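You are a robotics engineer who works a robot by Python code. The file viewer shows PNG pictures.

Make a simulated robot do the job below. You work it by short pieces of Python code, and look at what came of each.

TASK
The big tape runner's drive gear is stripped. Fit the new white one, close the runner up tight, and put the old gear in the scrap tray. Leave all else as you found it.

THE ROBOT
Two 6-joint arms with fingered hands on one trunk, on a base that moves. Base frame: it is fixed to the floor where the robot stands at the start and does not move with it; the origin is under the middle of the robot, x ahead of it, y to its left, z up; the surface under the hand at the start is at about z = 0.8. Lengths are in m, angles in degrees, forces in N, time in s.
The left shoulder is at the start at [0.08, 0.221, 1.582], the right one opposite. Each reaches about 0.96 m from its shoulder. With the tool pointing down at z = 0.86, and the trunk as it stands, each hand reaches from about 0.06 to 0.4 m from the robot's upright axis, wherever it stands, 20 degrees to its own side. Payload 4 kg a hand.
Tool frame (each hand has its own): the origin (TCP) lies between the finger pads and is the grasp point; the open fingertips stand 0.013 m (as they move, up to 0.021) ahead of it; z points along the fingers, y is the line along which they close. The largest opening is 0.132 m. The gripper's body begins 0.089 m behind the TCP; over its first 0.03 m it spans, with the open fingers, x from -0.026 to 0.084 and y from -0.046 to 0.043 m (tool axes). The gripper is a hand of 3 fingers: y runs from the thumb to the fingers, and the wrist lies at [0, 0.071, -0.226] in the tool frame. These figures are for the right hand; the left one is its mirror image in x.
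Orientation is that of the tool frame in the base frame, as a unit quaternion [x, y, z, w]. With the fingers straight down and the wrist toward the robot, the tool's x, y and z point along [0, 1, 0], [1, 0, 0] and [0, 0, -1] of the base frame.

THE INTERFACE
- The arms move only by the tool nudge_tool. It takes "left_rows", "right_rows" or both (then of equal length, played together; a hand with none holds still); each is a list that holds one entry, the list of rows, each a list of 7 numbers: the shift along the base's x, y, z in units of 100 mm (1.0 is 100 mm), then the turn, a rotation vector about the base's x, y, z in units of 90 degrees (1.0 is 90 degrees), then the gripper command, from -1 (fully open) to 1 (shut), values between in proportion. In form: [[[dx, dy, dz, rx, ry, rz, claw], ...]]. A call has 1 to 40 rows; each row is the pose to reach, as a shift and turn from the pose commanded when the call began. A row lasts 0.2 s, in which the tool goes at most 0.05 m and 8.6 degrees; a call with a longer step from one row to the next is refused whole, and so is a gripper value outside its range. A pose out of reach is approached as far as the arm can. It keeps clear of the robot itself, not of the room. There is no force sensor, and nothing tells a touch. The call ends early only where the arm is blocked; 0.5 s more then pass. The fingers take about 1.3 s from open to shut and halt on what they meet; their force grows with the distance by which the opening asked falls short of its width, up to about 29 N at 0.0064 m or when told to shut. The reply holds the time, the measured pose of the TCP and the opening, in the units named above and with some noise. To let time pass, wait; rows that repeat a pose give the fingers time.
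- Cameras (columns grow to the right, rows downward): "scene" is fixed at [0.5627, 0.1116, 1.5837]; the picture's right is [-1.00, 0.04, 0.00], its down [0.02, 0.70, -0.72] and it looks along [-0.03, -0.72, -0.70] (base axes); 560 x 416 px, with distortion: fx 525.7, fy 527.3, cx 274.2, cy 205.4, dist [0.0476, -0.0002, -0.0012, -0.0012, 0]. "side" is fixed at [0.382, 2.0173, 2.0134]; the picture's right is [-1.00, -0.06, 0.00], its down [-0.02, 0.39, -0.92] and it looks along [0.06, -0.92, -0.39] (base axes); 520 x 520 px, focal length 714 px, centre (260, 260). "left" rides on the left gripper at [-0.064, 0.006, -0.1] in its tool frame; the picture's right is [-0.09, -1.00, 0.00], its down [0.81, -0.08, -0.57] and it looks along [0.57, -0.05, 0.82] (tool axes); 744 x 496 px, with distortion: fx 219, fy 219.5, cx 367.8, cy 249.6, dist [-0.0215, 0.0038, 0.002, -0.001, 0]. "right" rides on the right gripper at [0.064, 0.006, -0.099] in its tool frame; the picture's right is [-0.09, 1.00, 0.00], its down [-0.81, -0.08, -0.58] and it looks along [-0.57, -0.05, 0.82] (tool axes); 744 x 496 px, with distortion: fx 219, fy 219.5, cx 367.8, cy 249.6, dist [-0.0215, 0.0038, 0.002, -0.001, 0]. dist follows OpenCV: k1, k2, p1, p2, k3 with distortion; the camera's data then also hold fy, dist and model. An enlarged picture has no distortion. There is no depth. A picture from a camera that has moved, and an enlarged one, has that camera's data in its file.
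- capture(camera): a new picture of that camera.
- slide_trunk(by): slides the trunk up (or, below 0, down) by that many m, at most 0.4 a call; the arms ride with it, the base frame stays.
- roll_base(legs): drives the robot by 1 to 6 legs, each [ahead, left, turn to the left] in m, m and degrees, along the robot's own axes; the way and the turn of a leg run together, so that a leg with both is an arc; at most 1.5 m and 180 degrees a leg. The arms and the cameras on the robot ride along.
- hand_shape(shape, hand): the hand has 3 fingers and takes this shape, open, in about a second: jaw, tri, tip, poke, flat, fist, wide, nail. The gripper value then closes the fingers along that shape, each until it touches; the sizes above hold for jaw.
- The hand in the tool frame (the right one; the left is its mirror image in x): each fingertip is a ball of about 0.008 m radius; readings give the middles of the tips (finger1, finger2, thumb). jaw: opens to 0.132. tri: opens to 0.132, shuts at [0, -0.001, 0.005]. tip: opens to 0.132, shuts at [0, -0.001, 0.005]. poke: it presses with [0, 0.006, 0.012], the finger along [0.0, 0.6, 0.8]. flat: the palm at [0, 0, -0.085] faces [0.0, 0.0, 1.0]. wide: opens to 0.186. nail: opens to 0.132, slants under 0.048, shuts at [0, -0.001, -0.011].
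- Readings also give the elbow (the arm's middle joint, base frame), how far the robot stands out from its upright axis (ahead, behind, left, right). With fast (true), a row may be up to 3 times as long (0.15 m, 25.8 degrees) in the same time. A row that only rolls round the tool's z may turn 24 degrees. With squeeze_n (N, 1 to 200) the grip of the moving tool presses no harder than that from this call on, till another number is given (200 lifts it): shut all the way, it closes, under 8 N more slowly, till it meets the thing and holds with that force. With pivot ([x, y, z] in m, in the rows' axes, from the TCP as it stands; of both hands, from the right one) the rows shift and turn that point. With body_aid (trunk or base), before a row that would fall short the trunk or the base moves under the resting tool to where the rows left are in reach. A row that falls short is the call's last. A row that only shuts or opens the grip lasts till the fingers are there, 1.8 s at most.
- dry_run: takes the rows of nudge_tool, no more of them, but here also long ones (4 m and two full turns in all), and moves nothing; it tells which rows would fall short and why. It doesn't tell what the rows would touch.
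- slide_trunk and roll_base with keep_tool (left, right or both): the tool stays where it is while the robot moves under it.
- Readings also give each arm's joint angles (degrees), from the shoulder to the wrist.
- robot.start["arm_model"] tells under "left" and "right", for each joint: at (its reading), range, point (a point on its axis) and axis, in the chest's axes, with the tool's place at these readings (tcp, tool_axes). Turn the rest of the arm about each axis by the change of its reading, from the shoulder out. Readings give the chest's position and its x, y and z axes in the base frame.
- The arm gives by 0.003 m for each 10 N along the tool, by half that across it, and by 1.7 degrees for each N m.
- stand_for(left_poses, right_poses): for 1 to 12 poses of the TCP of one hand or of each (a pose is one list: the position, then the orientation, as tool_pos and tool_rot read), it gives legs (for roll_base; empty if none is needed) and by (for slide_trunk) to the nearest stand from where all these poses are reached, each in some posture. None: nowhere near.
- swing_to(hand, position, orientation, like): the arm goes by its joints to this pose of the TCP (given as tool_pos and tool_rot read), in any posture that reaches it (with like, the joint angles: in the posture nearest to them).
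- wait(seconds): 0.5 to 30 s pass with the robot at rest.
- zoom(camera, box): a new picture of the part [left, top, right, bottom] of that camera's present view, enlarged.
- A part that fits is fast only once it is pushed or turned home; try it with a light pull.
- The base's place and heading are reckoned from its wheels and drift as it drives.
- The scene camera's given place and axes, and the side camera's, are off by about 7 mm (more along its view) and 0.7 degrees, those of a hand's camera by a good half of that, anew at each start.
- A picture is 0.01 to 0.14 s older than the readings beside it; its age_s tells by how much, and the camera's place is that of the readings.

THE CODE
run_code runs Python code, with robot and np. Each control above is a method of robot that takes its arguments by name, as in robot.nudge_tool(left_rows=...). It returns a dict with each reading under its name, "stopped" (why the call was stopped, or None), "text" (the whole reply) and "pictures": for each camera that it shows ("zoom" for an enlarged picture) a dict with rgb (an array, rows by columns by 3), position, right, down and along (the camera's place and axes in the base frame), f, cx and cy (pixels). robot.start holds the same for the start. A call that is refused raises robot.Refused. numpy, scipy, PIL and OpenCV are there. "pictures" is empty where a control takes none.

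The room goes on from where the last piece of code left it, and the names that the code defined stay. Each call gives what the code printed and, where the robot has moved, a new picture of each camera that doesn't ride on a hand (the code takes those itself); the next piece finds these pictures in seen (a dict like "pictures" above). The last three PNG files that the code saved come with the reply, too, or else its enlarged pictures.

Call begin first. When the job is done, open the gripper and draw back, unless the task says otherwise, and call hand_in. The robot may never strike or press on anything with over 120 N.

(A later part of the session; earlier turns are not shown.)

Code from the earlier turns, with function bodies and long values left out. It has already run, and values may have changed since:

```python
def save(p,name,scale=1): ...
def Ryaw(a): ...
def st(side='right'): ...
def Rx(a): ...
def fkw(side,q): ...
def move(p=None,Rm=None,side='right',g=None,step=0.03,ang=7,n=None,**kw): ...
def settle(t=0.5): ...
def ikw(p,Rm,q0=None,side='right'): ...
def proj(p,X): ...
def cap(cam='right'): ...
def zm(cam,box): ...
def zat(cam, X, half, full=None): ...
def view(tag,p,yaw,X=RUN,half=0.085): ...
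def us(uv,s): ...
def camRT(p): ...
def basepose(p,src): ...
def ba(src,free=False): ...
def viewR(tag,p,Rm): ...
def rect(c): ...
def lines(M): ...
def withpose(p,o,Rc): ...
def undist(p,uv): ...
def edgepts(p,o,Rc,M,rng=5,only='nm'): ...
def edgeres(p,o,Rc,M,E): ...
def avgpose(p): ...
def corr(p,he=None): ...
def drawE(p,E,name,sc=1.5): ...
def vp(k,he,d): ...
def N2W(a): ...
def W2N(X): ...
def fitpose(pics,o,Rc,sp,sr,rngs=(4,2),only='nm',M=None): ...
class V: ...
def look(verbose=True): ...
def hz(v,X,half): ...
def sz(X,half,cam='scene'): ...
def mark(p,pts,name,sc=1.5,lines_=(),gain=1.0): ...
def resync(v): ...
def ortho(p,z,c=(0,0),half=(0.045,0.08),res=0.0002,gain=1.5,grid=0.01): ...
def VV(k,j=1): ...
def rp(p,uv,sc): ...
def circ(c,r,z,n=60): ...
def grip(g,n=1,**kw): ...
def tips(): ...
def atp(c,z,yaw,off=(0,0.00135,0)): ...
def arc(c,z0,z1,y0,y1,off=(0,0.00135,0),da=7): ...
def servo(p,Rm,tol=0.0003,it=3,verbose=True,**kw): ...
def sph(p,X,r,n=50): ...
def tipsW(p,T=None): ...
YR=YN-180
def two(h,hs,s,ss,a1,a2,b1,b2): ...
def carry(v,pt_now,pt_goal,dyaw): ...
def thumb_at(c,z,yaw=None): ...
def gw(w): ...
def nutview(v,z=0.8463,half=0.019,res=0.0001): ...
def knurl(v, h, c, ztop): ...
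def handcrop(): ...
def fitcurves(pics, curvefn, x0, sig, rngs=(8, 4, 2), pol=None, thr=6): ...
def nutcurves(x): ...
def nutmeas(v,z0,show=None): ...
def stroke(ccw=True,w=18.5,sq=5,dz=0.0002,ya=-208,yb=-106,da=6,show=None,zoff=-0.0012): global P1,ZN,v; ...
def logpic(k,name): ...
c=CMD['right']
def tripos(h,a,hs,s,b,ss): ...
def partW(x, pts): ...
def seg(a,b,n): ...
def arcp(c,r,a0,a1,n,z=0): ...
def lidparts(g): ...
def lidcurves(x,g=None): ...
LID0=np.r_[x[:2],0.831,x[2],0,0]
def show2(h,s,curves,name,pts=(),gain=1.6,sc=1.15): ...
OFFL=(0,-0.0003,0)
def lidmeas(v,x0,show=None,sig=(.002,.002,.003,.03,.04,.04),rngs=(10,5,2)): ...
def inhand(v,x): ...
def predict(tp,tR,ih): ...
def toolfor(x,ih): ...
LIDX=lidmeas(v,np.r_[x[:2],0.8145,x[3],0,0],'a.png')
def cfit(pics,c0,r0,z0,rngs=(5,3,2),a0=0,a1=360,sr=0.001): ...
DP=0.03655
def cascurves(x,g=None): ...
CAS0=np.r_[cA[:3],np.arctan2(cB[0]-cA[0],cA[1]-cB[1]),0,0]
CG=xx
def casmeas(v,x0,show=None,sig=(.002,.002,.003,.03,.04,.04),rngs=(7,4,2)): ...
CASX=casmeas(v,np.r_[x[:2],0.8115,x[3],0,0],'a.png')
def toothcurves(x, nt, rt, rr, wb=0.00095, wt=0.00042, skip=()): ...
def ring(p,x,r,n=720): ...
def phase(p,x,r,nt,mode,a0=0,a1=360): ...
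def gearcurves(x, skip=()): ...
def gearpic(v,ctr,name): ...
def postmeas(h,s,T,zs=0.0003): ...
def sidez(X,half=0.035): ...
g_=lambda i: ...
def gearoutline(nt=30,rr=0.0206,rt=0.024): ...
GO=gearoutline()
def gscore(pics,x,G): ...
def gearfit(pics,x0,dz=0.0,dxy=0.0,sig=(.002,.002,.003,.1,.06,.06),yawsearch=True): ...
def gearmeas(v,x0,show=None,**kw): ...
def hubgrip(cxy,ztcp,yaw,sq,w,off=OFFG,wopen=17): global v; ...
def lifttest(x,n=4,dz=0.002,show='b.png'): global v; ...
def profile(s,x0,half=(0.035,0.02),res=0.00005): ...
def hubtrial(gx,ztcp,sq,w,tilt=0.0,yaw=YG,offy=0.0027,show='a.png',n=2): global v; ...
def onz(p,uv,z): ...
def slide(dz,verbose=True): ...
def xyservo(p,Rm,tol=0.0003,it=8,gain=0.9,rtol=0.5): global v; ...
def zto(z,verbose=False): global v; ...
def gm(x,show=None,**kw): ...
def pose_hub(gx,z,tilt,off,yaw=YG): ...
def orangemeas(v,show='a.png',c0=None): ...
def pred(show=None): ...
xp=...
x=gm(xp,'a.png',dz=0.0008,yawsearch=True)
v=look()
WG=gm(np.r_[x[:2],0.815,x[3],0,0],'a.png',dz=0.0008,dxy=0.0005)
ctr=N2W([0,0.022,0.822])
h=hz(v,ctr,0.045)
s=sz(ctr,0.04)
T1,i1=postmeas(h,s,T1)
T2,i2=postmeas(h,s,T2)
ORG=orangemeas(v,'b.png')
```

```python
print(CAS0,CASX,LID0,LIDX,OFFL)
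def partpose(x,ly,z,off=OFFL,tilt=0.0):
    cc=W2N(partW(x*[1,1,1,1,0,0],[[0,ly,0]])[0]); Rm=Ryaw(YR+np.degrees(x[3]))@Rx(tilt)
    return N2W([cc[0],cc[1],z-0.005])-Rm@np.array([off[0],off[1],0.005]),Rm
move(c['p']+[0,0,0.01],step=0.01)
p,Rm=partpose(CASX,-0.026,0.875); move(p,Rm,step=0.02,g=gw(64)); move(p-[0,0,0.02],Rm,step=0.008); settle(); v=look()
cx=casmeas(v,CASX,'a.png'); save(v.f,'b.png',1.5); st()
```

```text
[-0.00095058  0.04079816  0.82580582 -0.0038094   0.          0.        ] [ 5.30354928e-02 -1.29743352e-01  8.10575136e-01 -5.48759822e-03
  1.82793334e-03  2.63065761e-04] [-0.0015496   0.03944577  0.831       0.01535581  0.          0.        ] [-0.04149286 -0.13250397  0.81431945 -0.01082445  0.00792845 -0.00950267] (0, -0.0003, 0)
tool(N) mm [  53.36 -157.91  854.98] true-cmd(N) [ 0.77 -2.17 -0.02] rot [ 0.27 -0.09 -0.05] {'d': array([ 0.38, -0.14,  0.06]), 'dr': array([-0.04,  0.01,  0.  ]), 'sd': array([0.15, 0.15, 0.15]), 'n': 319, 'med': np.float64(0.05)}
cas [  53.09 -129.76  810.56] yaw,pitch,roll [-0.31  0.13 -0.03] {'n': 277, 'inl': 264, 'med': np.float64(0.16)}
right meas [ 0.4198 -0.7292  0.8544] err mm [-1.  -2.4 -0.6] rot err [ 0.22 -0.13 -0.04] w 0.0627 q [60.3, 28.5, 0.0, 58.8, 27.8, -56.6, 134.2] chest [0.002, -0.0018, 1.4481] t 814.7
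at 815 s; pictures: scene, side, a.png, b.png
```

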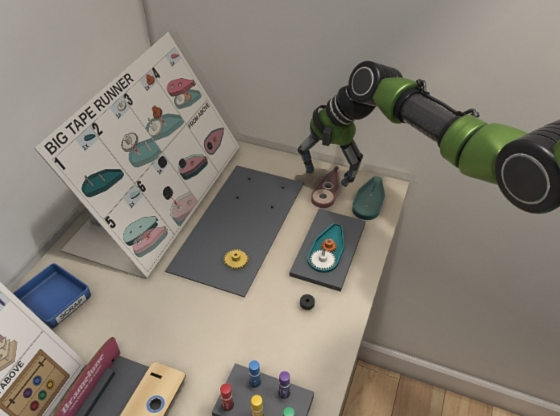

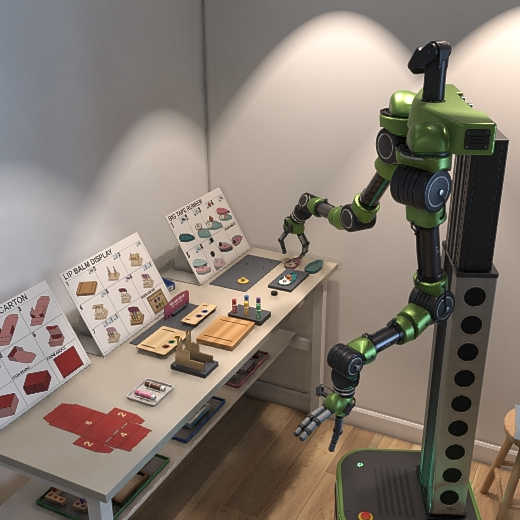

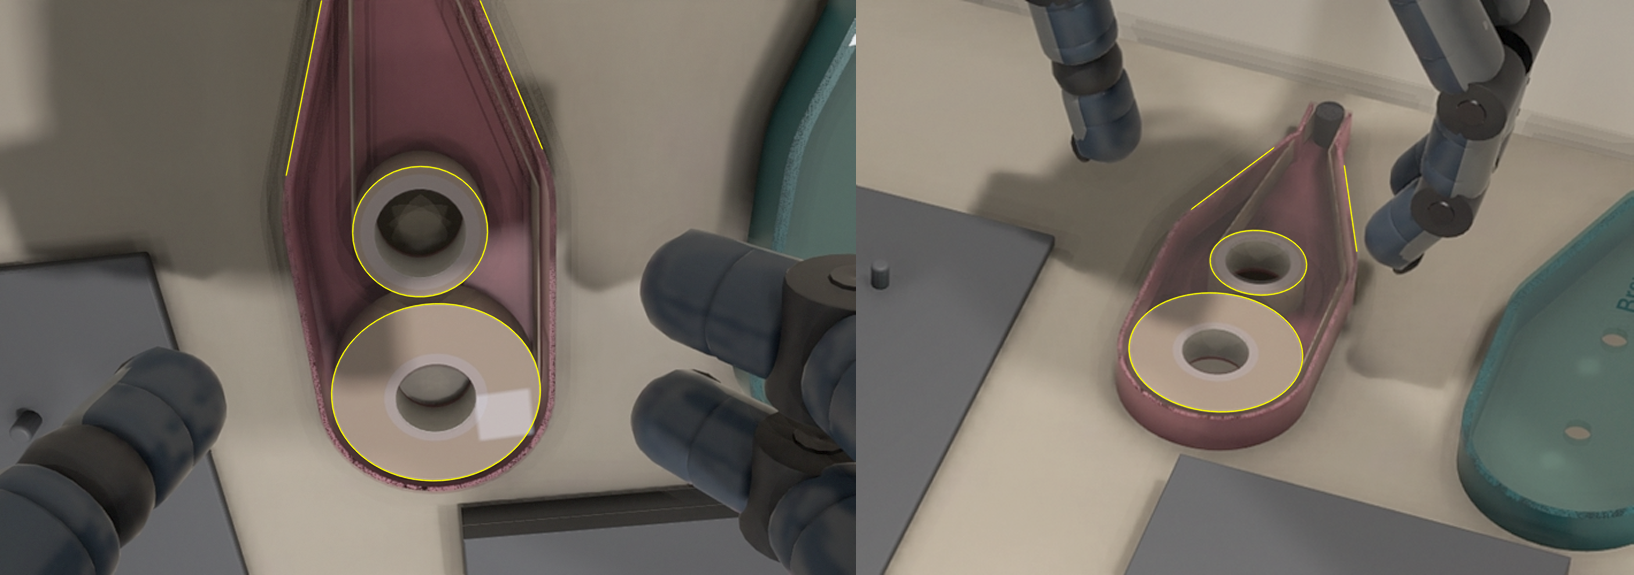

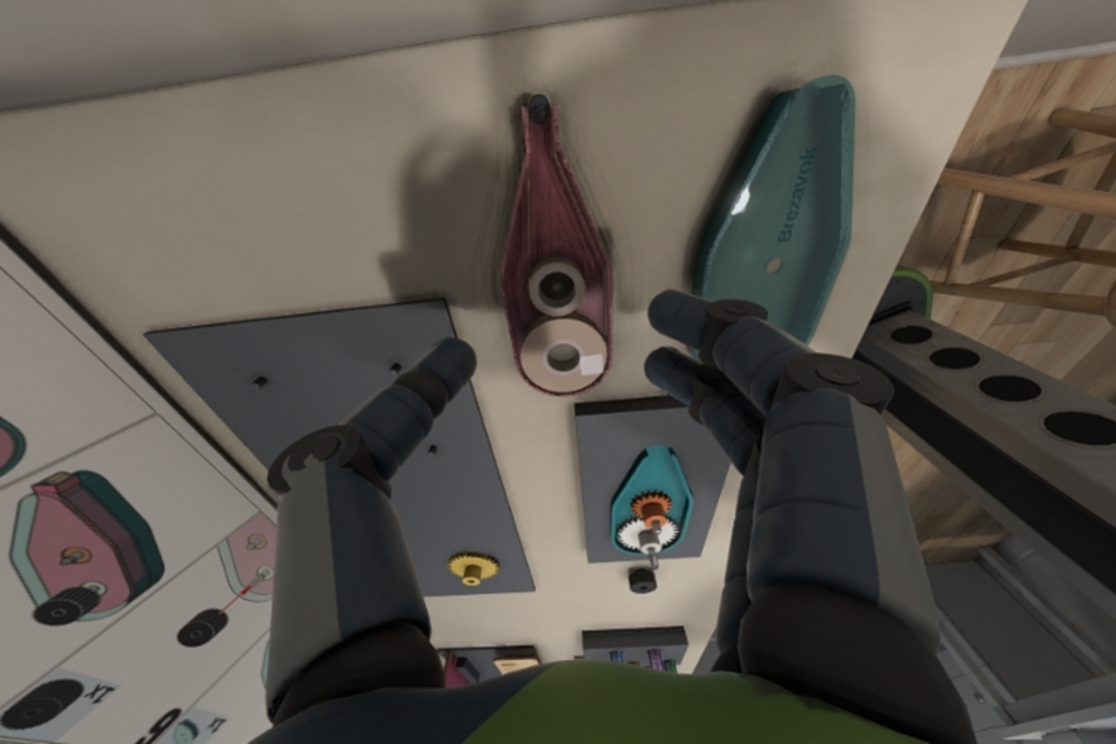

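```python
print(np.array(CG)*1000, DP)
p,Rm=partpose(cx,-0.026,0.83,tilt=-0.6)
resync(v); move(np.r_[p[:2],c['p'][2]],Rm,g=gw(60)); settle(); v=look(False); zto(0.83); xyservo(p,Rm,tol=0.0005,it=5)
zto(0.817); grip(gw(54),2,squeeze_n=4); 
for i in range(4):
    slide(-0.001,False); v=look(); 
tips()
cx=casmeas(v,cx,'a.png')
```

```text
[ 0.13708079 22.84026875  9.88228064] 0.03655
tool(N) mm [  52.92 -156.1   830.7 ] true-cmd(N) [ 0.22 -0.34  0.3 ] rot [ 0.11 -0.17 -0.08] {'d': array([ 0.52, -0.73,  0.59]), 'dr': array([-0.03,  0.02, -0.03]), 'sd': array([0.14, 0.14, 0.16]), 'n': 289, 'med': np.float64(0.06)}
xyservo err [ 0.22 -0.36  0.7 ] rot [ 0.11 -0.17 -0.08] it 0
tool(N) mm [  52.93 -156.31  816.67] true-cmd(N) [ 0.23 -0.55 -0.03] rot [ 0.11 -0.15 -0.05] {'d': array([-0.25, -0.56, -0.8 ]), 'dr': array([-0.03,  0.05, -0.06]), 'sd': array([0.13, 0.15, 0.18]), 'n': 270, 'med': np.float64(0.05)}
tool(N) mm [  52.71 -155.87  814.97] true-cmd(N) [ 0.01 -0.11 -0.73] rot [ 0.16 -0.15 -0.02] {'d': array([-0.34, -0.21, -0.59]), 'dr': array([ 0.  ,  0.07, -0.05]), 'sd': array([0.13, 0.15, 0.18]), 'n': 267, 'med': np.float64(0.05)}
tool(N) mm [  52.79 -155.93  815.05] true-cmd(N) [ 0.09 -0.17  0.35] rot [ 0.06 -0.17 -0.05] {'d': array([-0.42, -0.2 , -0.46]), 'dr': array([-0.03,  0.05, -0.07]), 'sd': array([0.13, 0.15, 0.17]), 'n': 274, 'med': np.float64(0.06)}
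tool(N) mm [  52.57 -155.79  814.19] true-cmd(N) [-0.13 -0.03  0.49] rot [ 0.12 -0.21 -0.03] {'d': array([ 0.12,  0.13, -0.14]), 'dr': array([-0.07,  0.03, -0.04]), 'sd': array([0.13, 0.15, 0.18]), 'n': 271, 'med': np.float64(0.05)}
tool(N) mm [  52.43 -155.73  814.11] true-cmd(N) [-0.27  0.03  1.41] rot [ 0.08 -0.3  -0.07] {'d': array([ 0.14,  0.1 , -0.15]), 'dr': array([-0.02,  0.06, -0.03]), 'sd': array([0.13, 0.14, 0.17]), 'n': 278, 'med': np.float64(0.05)}
w 0.0545 [[11.6, 35.0, 4.2], [-12.3, 35.7, 5.1], [1.1, -36.2, 3.1]]
cas [  53.1  -129.78  810.53] yaw,pitch,roll [-0.33  0.05 -0.03] {'n': 276, 'inl': 269, 'med': np.float64(0.15)}
at 821 s; pictures: scene, side, a.png
```

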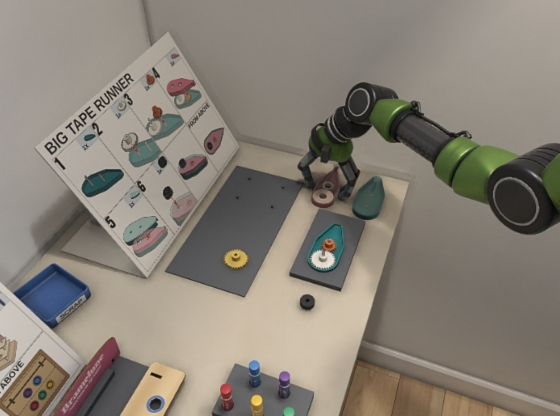

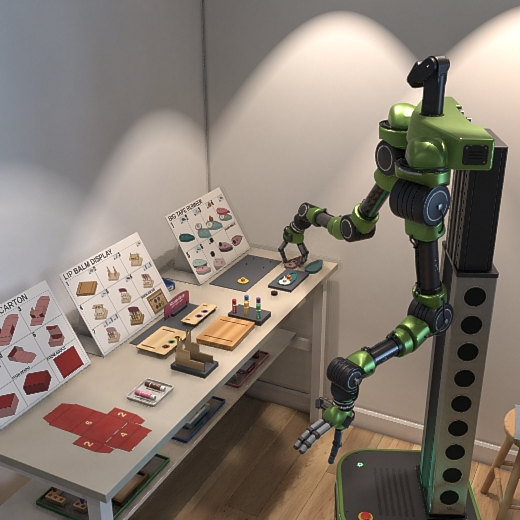

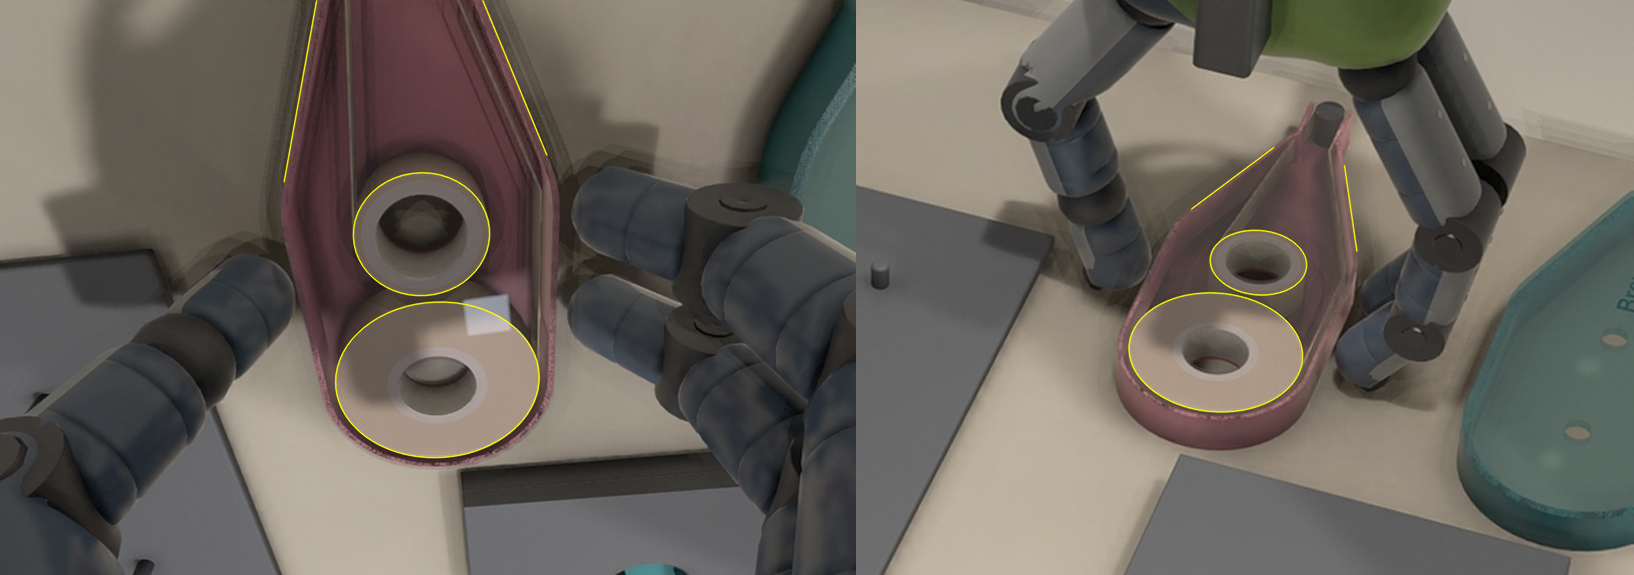

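```python
def cm(x,show=None,**kw):
    x=casmeas(v,x,show,**kw); print('    in hand',(inhand(v,x)[0]*1000).round(2),end=' '); tips(); return x
grip(gw(49.5),2,squeeze_n=4); v=look(); cx=cm(cx)
grip(gw(45),2); settle(); v=look(); cx=cm(cx,'a.png')
slide(0.007); v=look(); x=cm(cx+[0,0,0.0045,0,0,0],'b.png',rngs=(14,7,4,2),sig=(.002,.002,.005,.03,.08,.08))
```

```text
tool(N) mm [  52.55 -155.74  813.87] true-cmd(N) [-0.15  0.02  1.17] rot [ 0.17 -0.25 -0.04] {'d': array([ 0.23,  0.13, -0.25]), 'dr': array([-0.04,  0.07, -0.  ]), 'sd': array([0.13, 0.15, 0.18]), 'n': 273, 'med': np.float64(0.05)}
cas [  52.15 -129.91  810.53] yaw,pitch,roll [-0.34  0.05 -0.1 ] {'n': 272, 'inl': 264, 'med': np.float64(0.09)}
    in hand [-25.82   0.54   3.43] w 0.049 [[12.2, 33.1, 4.9], [-12.0, 32.9, 5.4], [0.2, -32.5, 3.8]]
tool(N) mm [  52.91 -155.9   813.87] true-cmd(N) [ 0.21 -0.14  1.17] rot [ 0.09 -0.21 -0.04] {'d': array([ 0.18,  0.09, -0.26]), 'dr': array([-0.04,  0.06, -0.  ]), 'sd': array([0.13, 0.15, 0.18]), 'n': 272, 'med': np.float64(0.05)}
cas [  52.74 -130.14  810.69] yaw,pitch,roll [-0.28  0.09 -0.17] {'n': 277, 'inl': 271, 'med': np.float64(0.08)}
    in hand [-25.75   0.3    3.23] w 0.0477 [[12.0, 31.5, 5.3], [-11.7, 32.0, 5.5], [-0.6, -32.2, 3.2]]
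slide 0.007 dt 0.9 chest [0.0005, -0.002, 1.413]
tool(N) mm [  52.65 -155.7   819.66] true-cmd(N) [-0.05  0.06 -0.04] rot [ 0.11 -0.18 -0.07] {'d': array([-0.37, -0.46,  0.31]), 'dr': array([ 0.01,  0.03, -0.03]), 'sd': array([0.13, 0.15, 0.18]), 'n': 279, 'med': np.float64(0.05)}
cas [  52.51 -129.92  816.88] yaw,pitch,roll [-0.34  1.38 -0.37] {'n': 279, 'inl': 276, 'med': np.float64(0.1)}
    in hand [-25.77   0.29   2.83] w 0.0476 [[12.0, 31.5, 5.3], [-11.7, 32.0, 5.5], [-0.6, -32.2, 3.2]]
at 825 s; pictures: scene, side, a.png, b.png
```

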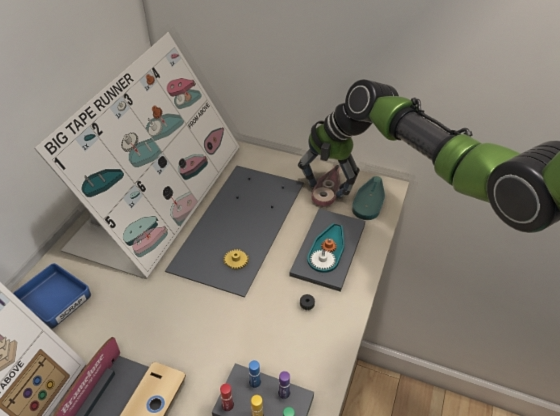

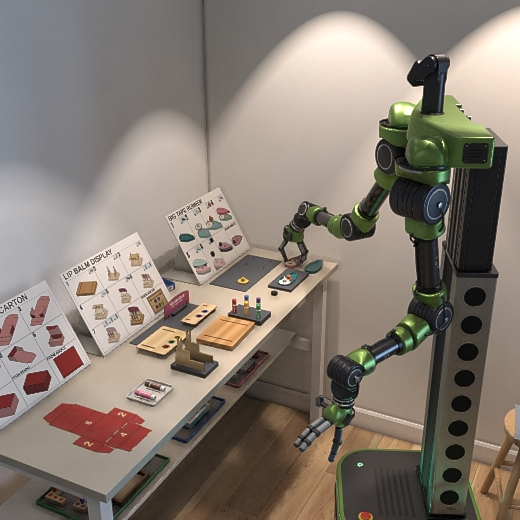

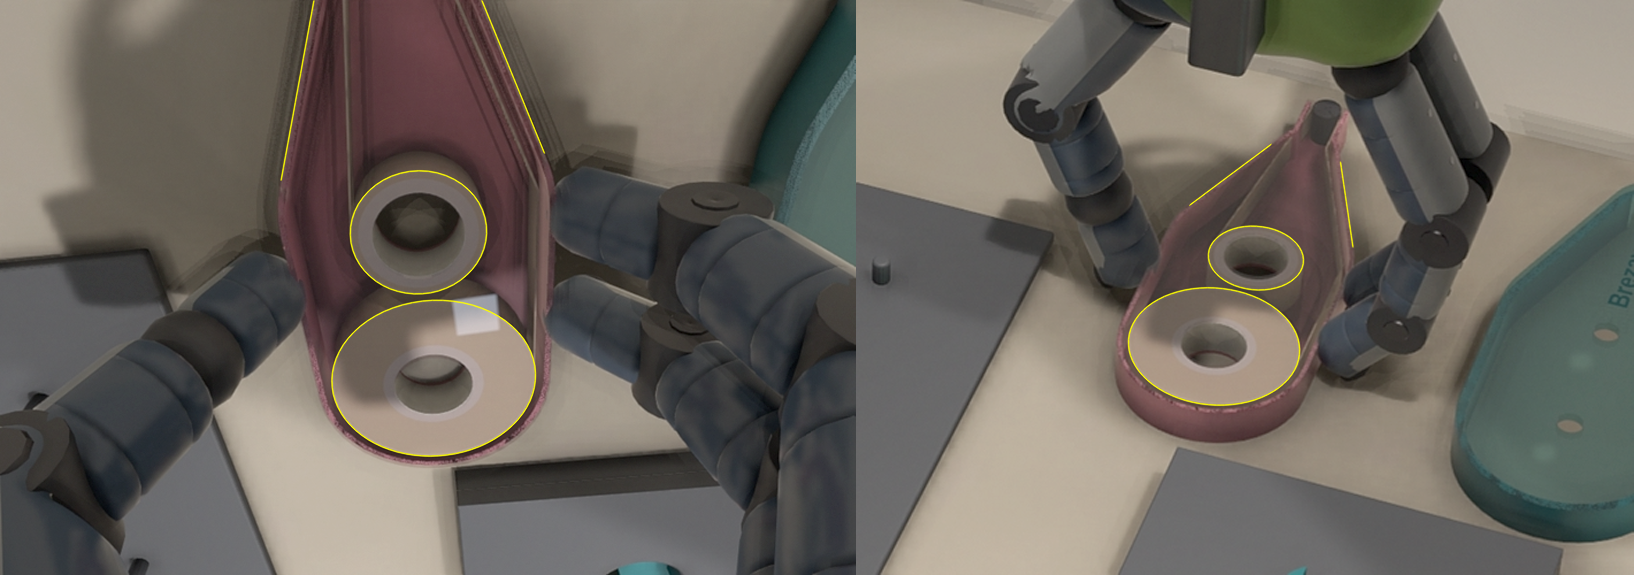

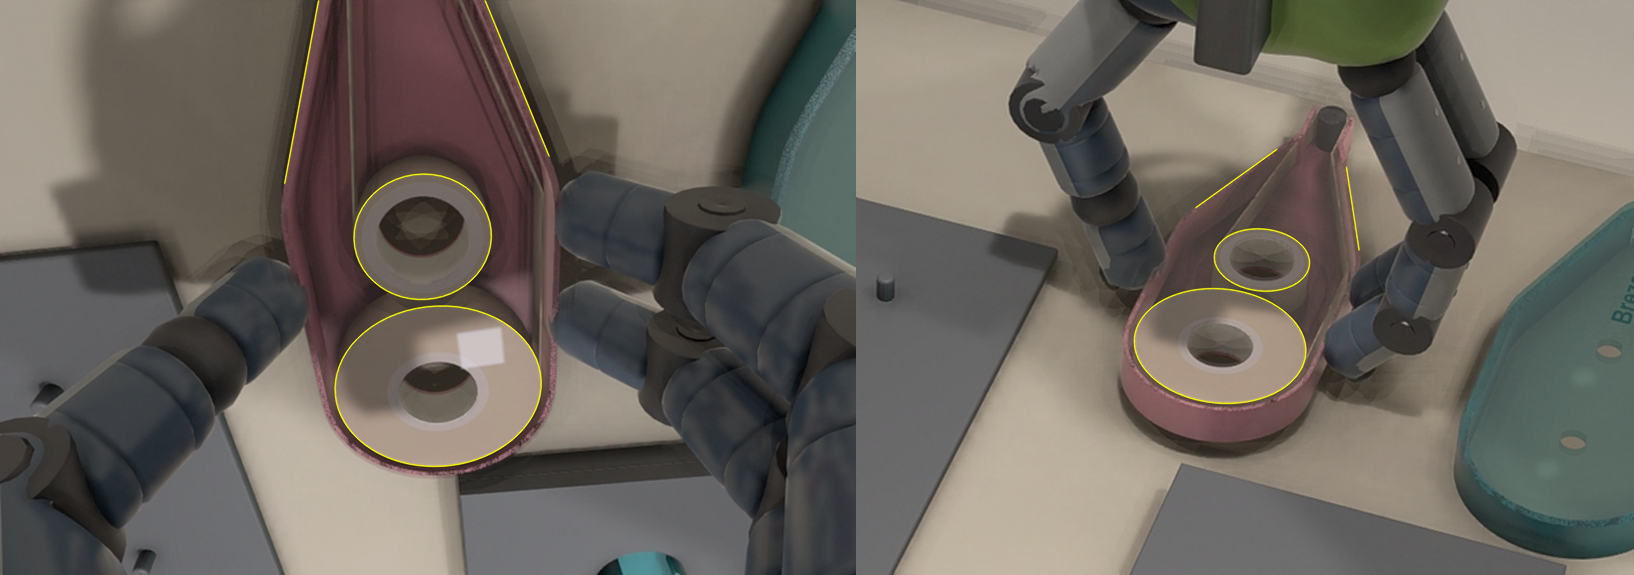

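```python
slide(0.012); settle(1); v=look(); x=cm(x+[0,0,0.012,0,0,0],None,rngs=(10,5,2),sig=(.002,.002,.005,.03,.08,.08))
assert abs(x[4])<np.radians(3.5) and x[2]>0.826
slide(0.033); v=look(); x=cm(x+[0,0,0.033,0,0,0],None,rngs=(10,5,2),sig=(.002,.002,.005,.03,.08,.08)); IH=inhand(v,x); resync(v)
mid=(WG[:2]+ORG[:2])/2; yw=np.arctan2(-(WG[0]-ORG[0]),WG[1]-ORG[1]); print(mid,np.degrees(yw))
goal=np.r_[mid+DP/2*np.array([-np.sin(yw),np.cos(yw)]),0.862,yw,0,0]; print(goal)
p,Rm=toolfor(goal,IH); move(p,Rm,step=0.010); settle(); v=look()
x=cm(predict(v.tp,v.tR,IH),'a.png')
```

```text
slide 0.012 dt 0.8 chest [0.0017, -0.0019, 1.4236]
tool(N) mm [  52.46 -155.61  831.59] true-cmd(N) [-0.24  0.15 -0.12] rot [ 0.11 -0.16 -0.07] {'d': array([-0.02, -0.76, -0.31]), 'dr': array([-0.  ,  0.04, -0.04]), 'sd': array([0.14, 0.15, 0.17]), 'n': 282, 'med': np.float64(0.06)}
cas [  52.34 -129.79  828.76] yaw,pitch,roll [-0.34  1.38 -0.37] {'n': 279, 'inl': 277, 'med': np.float64(0.13)}
    in hand [-25.81   0.27   2.88] w 0.0476 [[12.0, 31.5, 5.3], [-11.7, 32.0, 5.5], [-0.6, -32.2, 3.2]]
slide 0.033 dt 0.9 chest [0.0017, -0.0013, 1.4583]
tool(N) mm [  52.33 -155.72  864.19] true-cmd(N) [-0.37  0.04 -0.51] rot [ 0.15 -0.18 -0.02] {'d': array([-0.35, -0.43, -0.15]), 'dr': array([-0.03,  0.07, -0.02]), 'sd': array([0.17, 0.18, 0.17]), 'n': 309, 'med': np.float64(0.06)}
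cas [  52.24 -129.92  861.32] yaw,pitch,roll [-0.22  1.03 -0.23] {'n': 281, 'inl': 280, 'med': np.float64(0.1)}
    in hand [-25.79   0.22   2.95] w 0.0478 [[12.0, 31.5, 5.3], [-11.7, 32.0, 5.5], [-0.6, -32.2, 3.2]]
[4.00329739e-05 2.20403174e-02] -1.2263322534754433
[ 4.31152722e-04  4.03111316e-02  8.62000000e-01 -2.14035355e-02
  0.00000000e+00  0.00000000e+00]
tool(N) mm [8.4000e-01 1.4750e+01 8.6548e+02] true-cmd(N) [0.76 0.18 0.14] rot [-0.17 -0.01 -0.06] {'d': array([ 0.36,  0.44, -0.69]), 'dr': array([0.04, 0.02, 0.06]), 'sd': array([0.09, 0.15, 0.11]), 'n': 232, 'med': np.float64(0.07)}
cas [  1.22  40.45 862.05] yaw,pitch,roll [-1.23 -0.37  0.06] {'n': 274, 'inl': 269, 'med': np.float64(0.16)}
    in hand [-25.76   0.22   2.96] w 0.0478 [[12.0, 31.5, 5.3], [-11.7, 32.0, 5.5], [-0.6, -32.2, 3.2]]
at 832 s; pictures: scene, side, a.png
```

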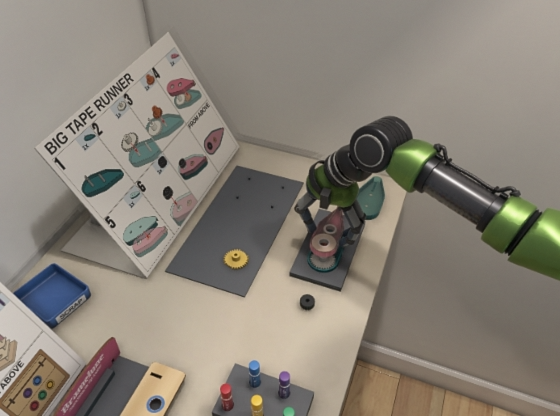

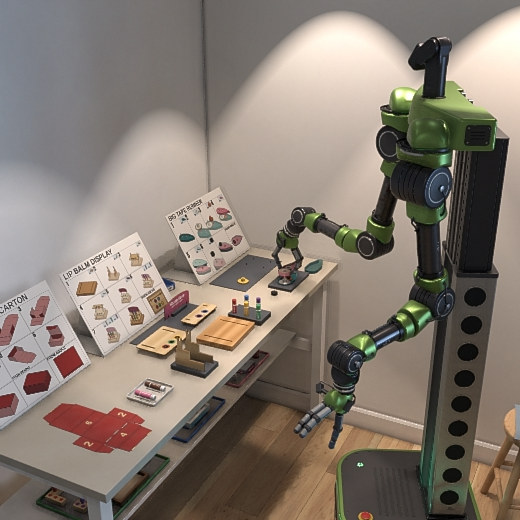

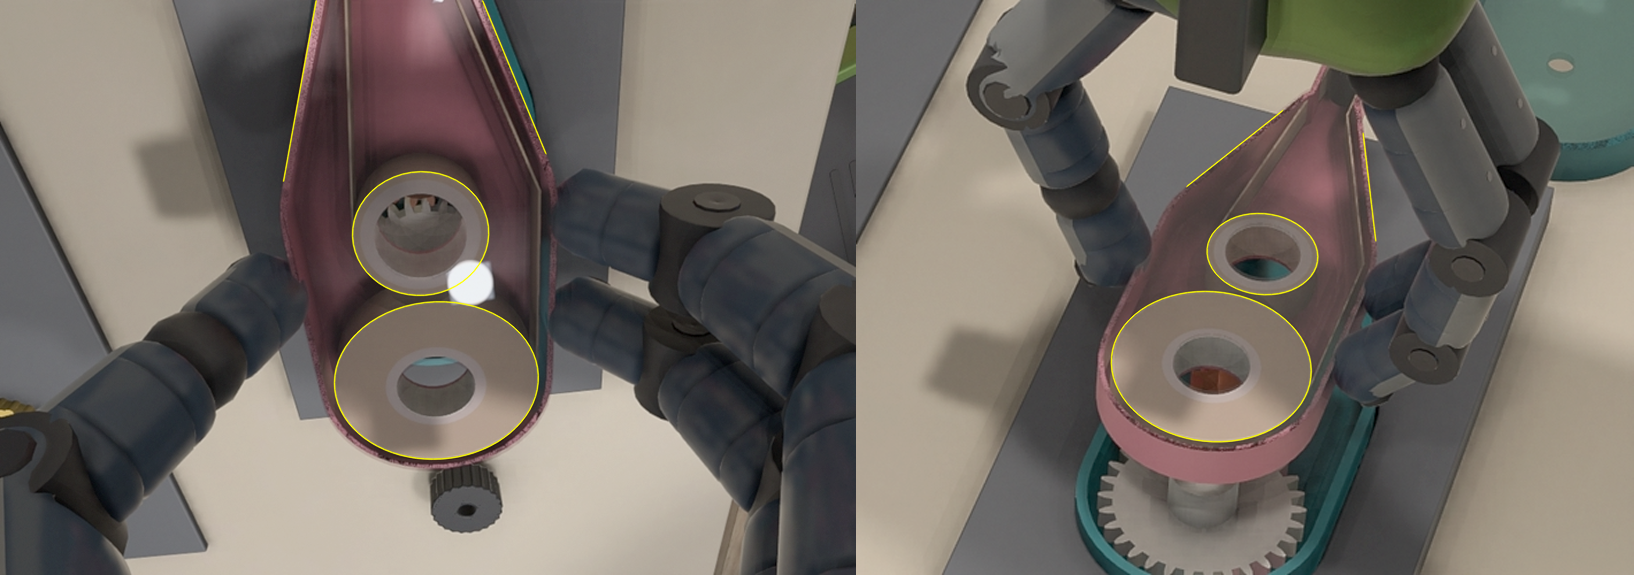

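```python
IH=inhand(v,x)
goal=np.r_[0.00045,0.0403,0.8392,np.radians(-0.85),0,0]; p,Rm=toolfor(goal,IH)
xyservo(p,Rm,tol=0.0008,it=2); zto(p[2]+0.008); zto(p[2]); xyservo(p,Rm,tol=0.0003,it=8,rtol=0.3)
x=cm(predict(v.tp,v.tR,IH),'a.png')
```

```text
xyservo err [-0.17  0.44 23.66] rot [0.12 0.3  0.15] it 2
tool(N) mm [2.2000e-01 1.5210e+01 8.5031e+02] true-cmd(N) [0.73 0.72 0.63] rot [-0.4   0.38 -0.27] {'d': array([ 0.4 ,  0.06, -0.17]), 'dr': array([-0.02,  0.05,  0.02]), 'sd': array([0.11, 0.25, 0.11]), 'n': 207, 'med': np.float64(0.06)}
tool(N) mm [1.2000e-01 1.4910e+01 8.4272e+02] true-cmd(N) [0.63 0.42 0.89] rot [-0.45  0.31 -0.28] {'d': array([-0.03, -0.02, -0.53]), 'dr': array([ 0.  ,  0.04, -0.  ]), 'sd': array([0.1 , 0.24, 0.1 ]), 'n': 217, 'med': np.float64(0.06)}
xyservo err [ 0.03 -0.08 -0.21] rot [-0.19 -0.06  0.14] it 4
cas [4.2000e-01 4.0170e+01 8.3898e+02] yaw,pitch,roll [-0.75 -0.19 -0.03] {'n': 270, 'inl': 269, 'med': np.float64(0.18)}
    in hand [-25.72   0.22   2.89] w 0.0478 [[12.0, 31.5, 5.3], [-11.7, 32.0, 5.5], [-0.6, -32.2, 3.2]]
at 840 s; pictures: scene, side, a.png
```

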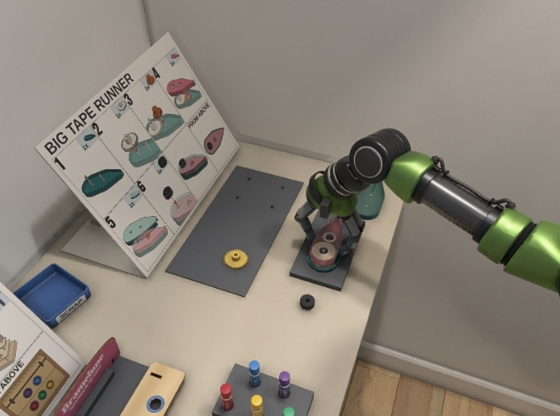

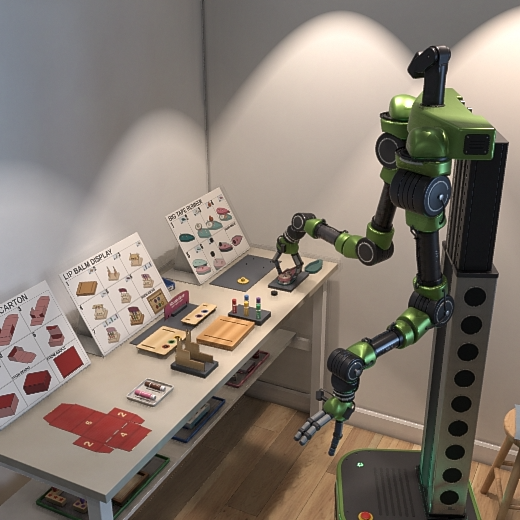

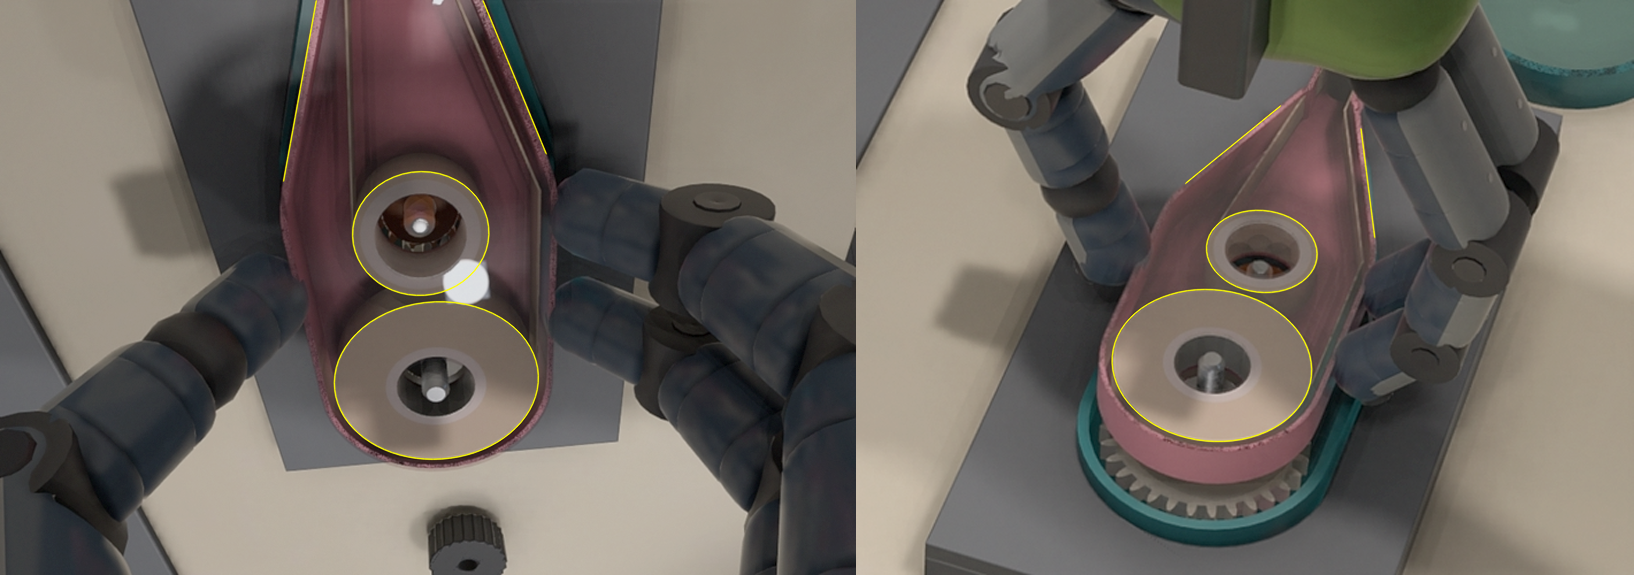

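```python
for dz in [-0.003,-0.002,-0.003,-0.003]:
    slide(dz,False); v=look(); xp=predict(v.tp,v.tR,IH); x=cm(xp,'a.png')
    if abs(x[2]-xp[2])>0.0007 or abs(x[4]-xp[4])>np.radians(1.2): print('shift'); break
```

```text
tool(N) mm [1.1000e-01 1.4700e+01 8.3928e+02] true-cmd(N) [0.29 1.07 0.45] rot [-0.23 -0.03 -0.22] {'d': array([0.03, 0.19, 0.65]), 'dr': array([-0.02, -0.02,  0.01]), 'sd': array([0.09, 0.23, 0.1 ]), 'n': 212, 'med': np.float64(0.06)}
cas [2.6000e-01 4.0320e+01 8.3611e+02] yaw,pitch,roll [-0.73 -0.18  0.01] {'n': 274, 'inl': 265, 'med': np.float64(0.15)}
    in hand [-25.67   0.2    2.82] w 0.0478 [[12.0, 31.5, 5.3], [-11.7, 32.0, 5.5], [-0.6, -32.2, 3.2]]
tool(N) mm [2.5000e-01 1.4330e+01 8.3737e+02] true-cmd(N) [0.43 0.69 0.54] rot [-0.26 -0.05 -0.23] {'d': array([ 0.04,  0.  , -0.54]), 'dr': array([-0.02, -0.01,  0.04]), 'sd': array([0.09, 0.23, 0.1 ]), 'n': 219, 'med': np.float64(0.06)}
cas [4.2000e-01 4.0060e+01 8.3402e+02] yaw,pitch,roll [-0.73 -0.11 -0.07] {'n': 265, 'inl': 261, 'med': np.float64(0.13)}
    in hand [-25.78   0.19   2.98] w 0.0478 [[12.0, 31.5, 5.3], [-11.7, 32.0, 5.5], [-0.6, -32.2, 3.2]]
tool(N) mm [1.8000e-01 1.4260e+01 8.3468e+02] true-cmd(N) [0.36 0.63 0.85] rot [-0.26 -0.03 -0.21] {'d': array([-0.34, -0.01, -0.27]), 'dr': array([-0.02, -0.  ,  0.01]), 'sd': array([0.09, 0.22, 0.09]), 'n': 223, 'med': np.float64(0.06)}
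cas [3.3000e-01 3.9990e+01 8.3134e+02] yaw,pitch,roll [-0.69 -0.12 -0.07] {'n': 266, 'inl': 260, 'med': np.float64(0.15)}
    in hand [-25.77   0.21   2.98] w 0.0478 [[12.0, 31.5, 5.3], [-11.7, 32.0, 5.5], [-0.6, -32.2, 3.2]]
tool(N) mm [-2.0000e-02  1.4710e+01  8.3175e+02] true-cmd(N) [0.17 1.08 0.92] rot [-0.28 -0.06 -0.21] {'d': array([ 0.62, -0.03, -0.21]), 'dr': array([-0.  ,  0.01,  0.02]), 'sd': array([0.09, 0.22, 0.09]), 'n': 221, 'med': np.float64(0.06)}
cas [2.0000e-01 4.0460e+01 8.2838e+02] yaw,pitch,roll [-0.74 -0.17 -0.08] {'n': 269, 'inl': 260, 'med': np.float64(0.11)}
    in hand [-25.8    0.14   2.99] w 0.0478 [[12.0, 31.5, 5.3], [-11.7, 32.0, 5.5], [-0.6, -32.2, 3.2]]
at 842 s; pictures: scene, side, a.png
```

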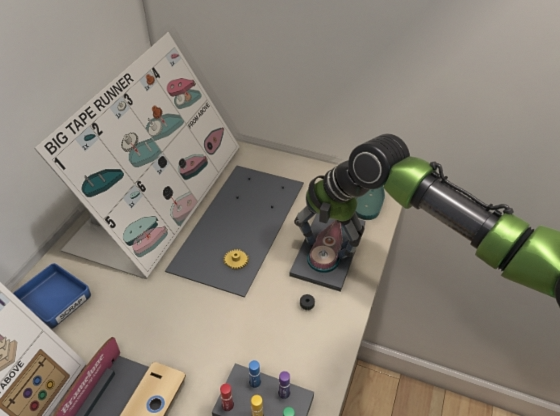

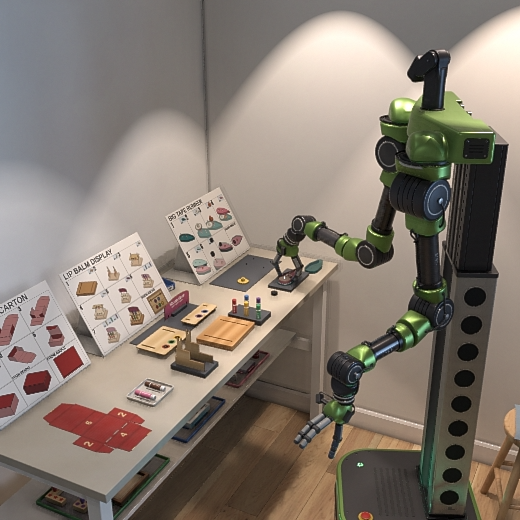

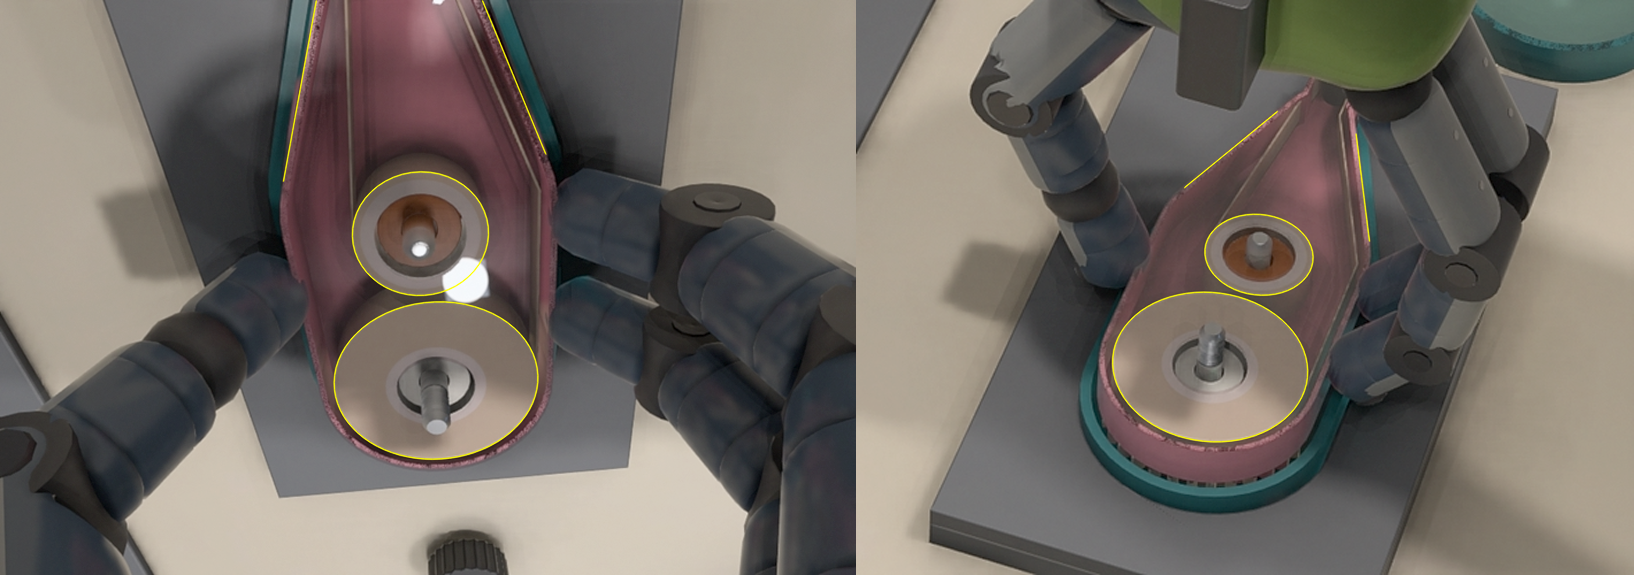

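```python
slide(-0.0026,False); v=look(); x=cm(predict(v.tp,v.tR,IH))
grip(gw(64),3); slide(0.04,False); v=look(); resync(v); x=cm(x,'a.png')
save(v.f,'b.png',1.5); CAS1=x
ctr=N2W([0,0.022,0.83]); h=hz(v,ctr,0.045); s=sz(ctr,0.04)
T1,i1=postmeas(h,s,T1); T2,i2=postmeas(h,s,np.r_[0.0001,0.0038,0.8341]); print(T1*1000,T2*1000,i1,i2)
show2(h,s,[N2W(arcp(T1[:2],0.0021,0,360,40,T1[2])),N2W(arcp(T2[:2],0.0021,0,360,40,T2[2]))],'c.png',gain=1.3)
```

```text
tool(N) mm [2.500e-01 1.412e+01 8.293e+02] true-cmd(N) [0.43 0.48 1.07] rot [-0.25 -0.   -0.21] {'d': array([ 0.8 ,  0.15, -0.47]), 'dr': array([-0.02,  0.01,  0.02]), 'sd': array([0.08, 0.22, 0.09]), 'n': 222, 'med': np.float64(0.06)}
cas [4.3000e-01 3.9930e+01 8.2622e+02] yaw,pitch,roll [-0.7   0.72 -0.11] {'n': 263, 'inl': 261, 'med': np.float64(0.11)}
    in hand [-25.86   0.17   2.72] w 0.0461 [[11.9, 30.7, 4.4], [-12.3, 30.5, 5.1], [0.0, -31.6, 4.0]]
tool(N) mm [8.0000e-02 1.4860e+01 8.6901e+02] true-cmd(N) [0.26 1.23 0.78] rot [-0.27 -0.07 -0.24] {'d': array([-0.82,  0.47, -0.01]), 'dr': array([0.03, 0.  , 0.02]), 'sd': array([0.09, 0.15, 0.1 ]), 'n': 251, 'med': np.float64(0.07)}
cas [5.8000e-01 4.0130e+01 8.2575e+02] yaw,pitch,roll [-0.76  0.06 -0.09] {'n': 276, 'inl': 271, 'med': np.float64(0.15)}
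    in hand [-25.9   -0.5   42.89] w 0.0636 [[11.5, 39.9, 5.2], [-11.4, 39.8, 5.0], [0.5, -41.3, 4.4]]
[4.74632473e-01 4.02144022e+01 8.41027695e+02] [7.36650140e-01 3.46098943e+00 8.34196987e+02] {'n': 80, 'inl': 79, 'med': np.float64(0.42)} {'n': 65, 'inl': 28, 'med': np.float64(1.19)}
at 846 s; pictures: scene, side, a.png, b.png, c.png
```

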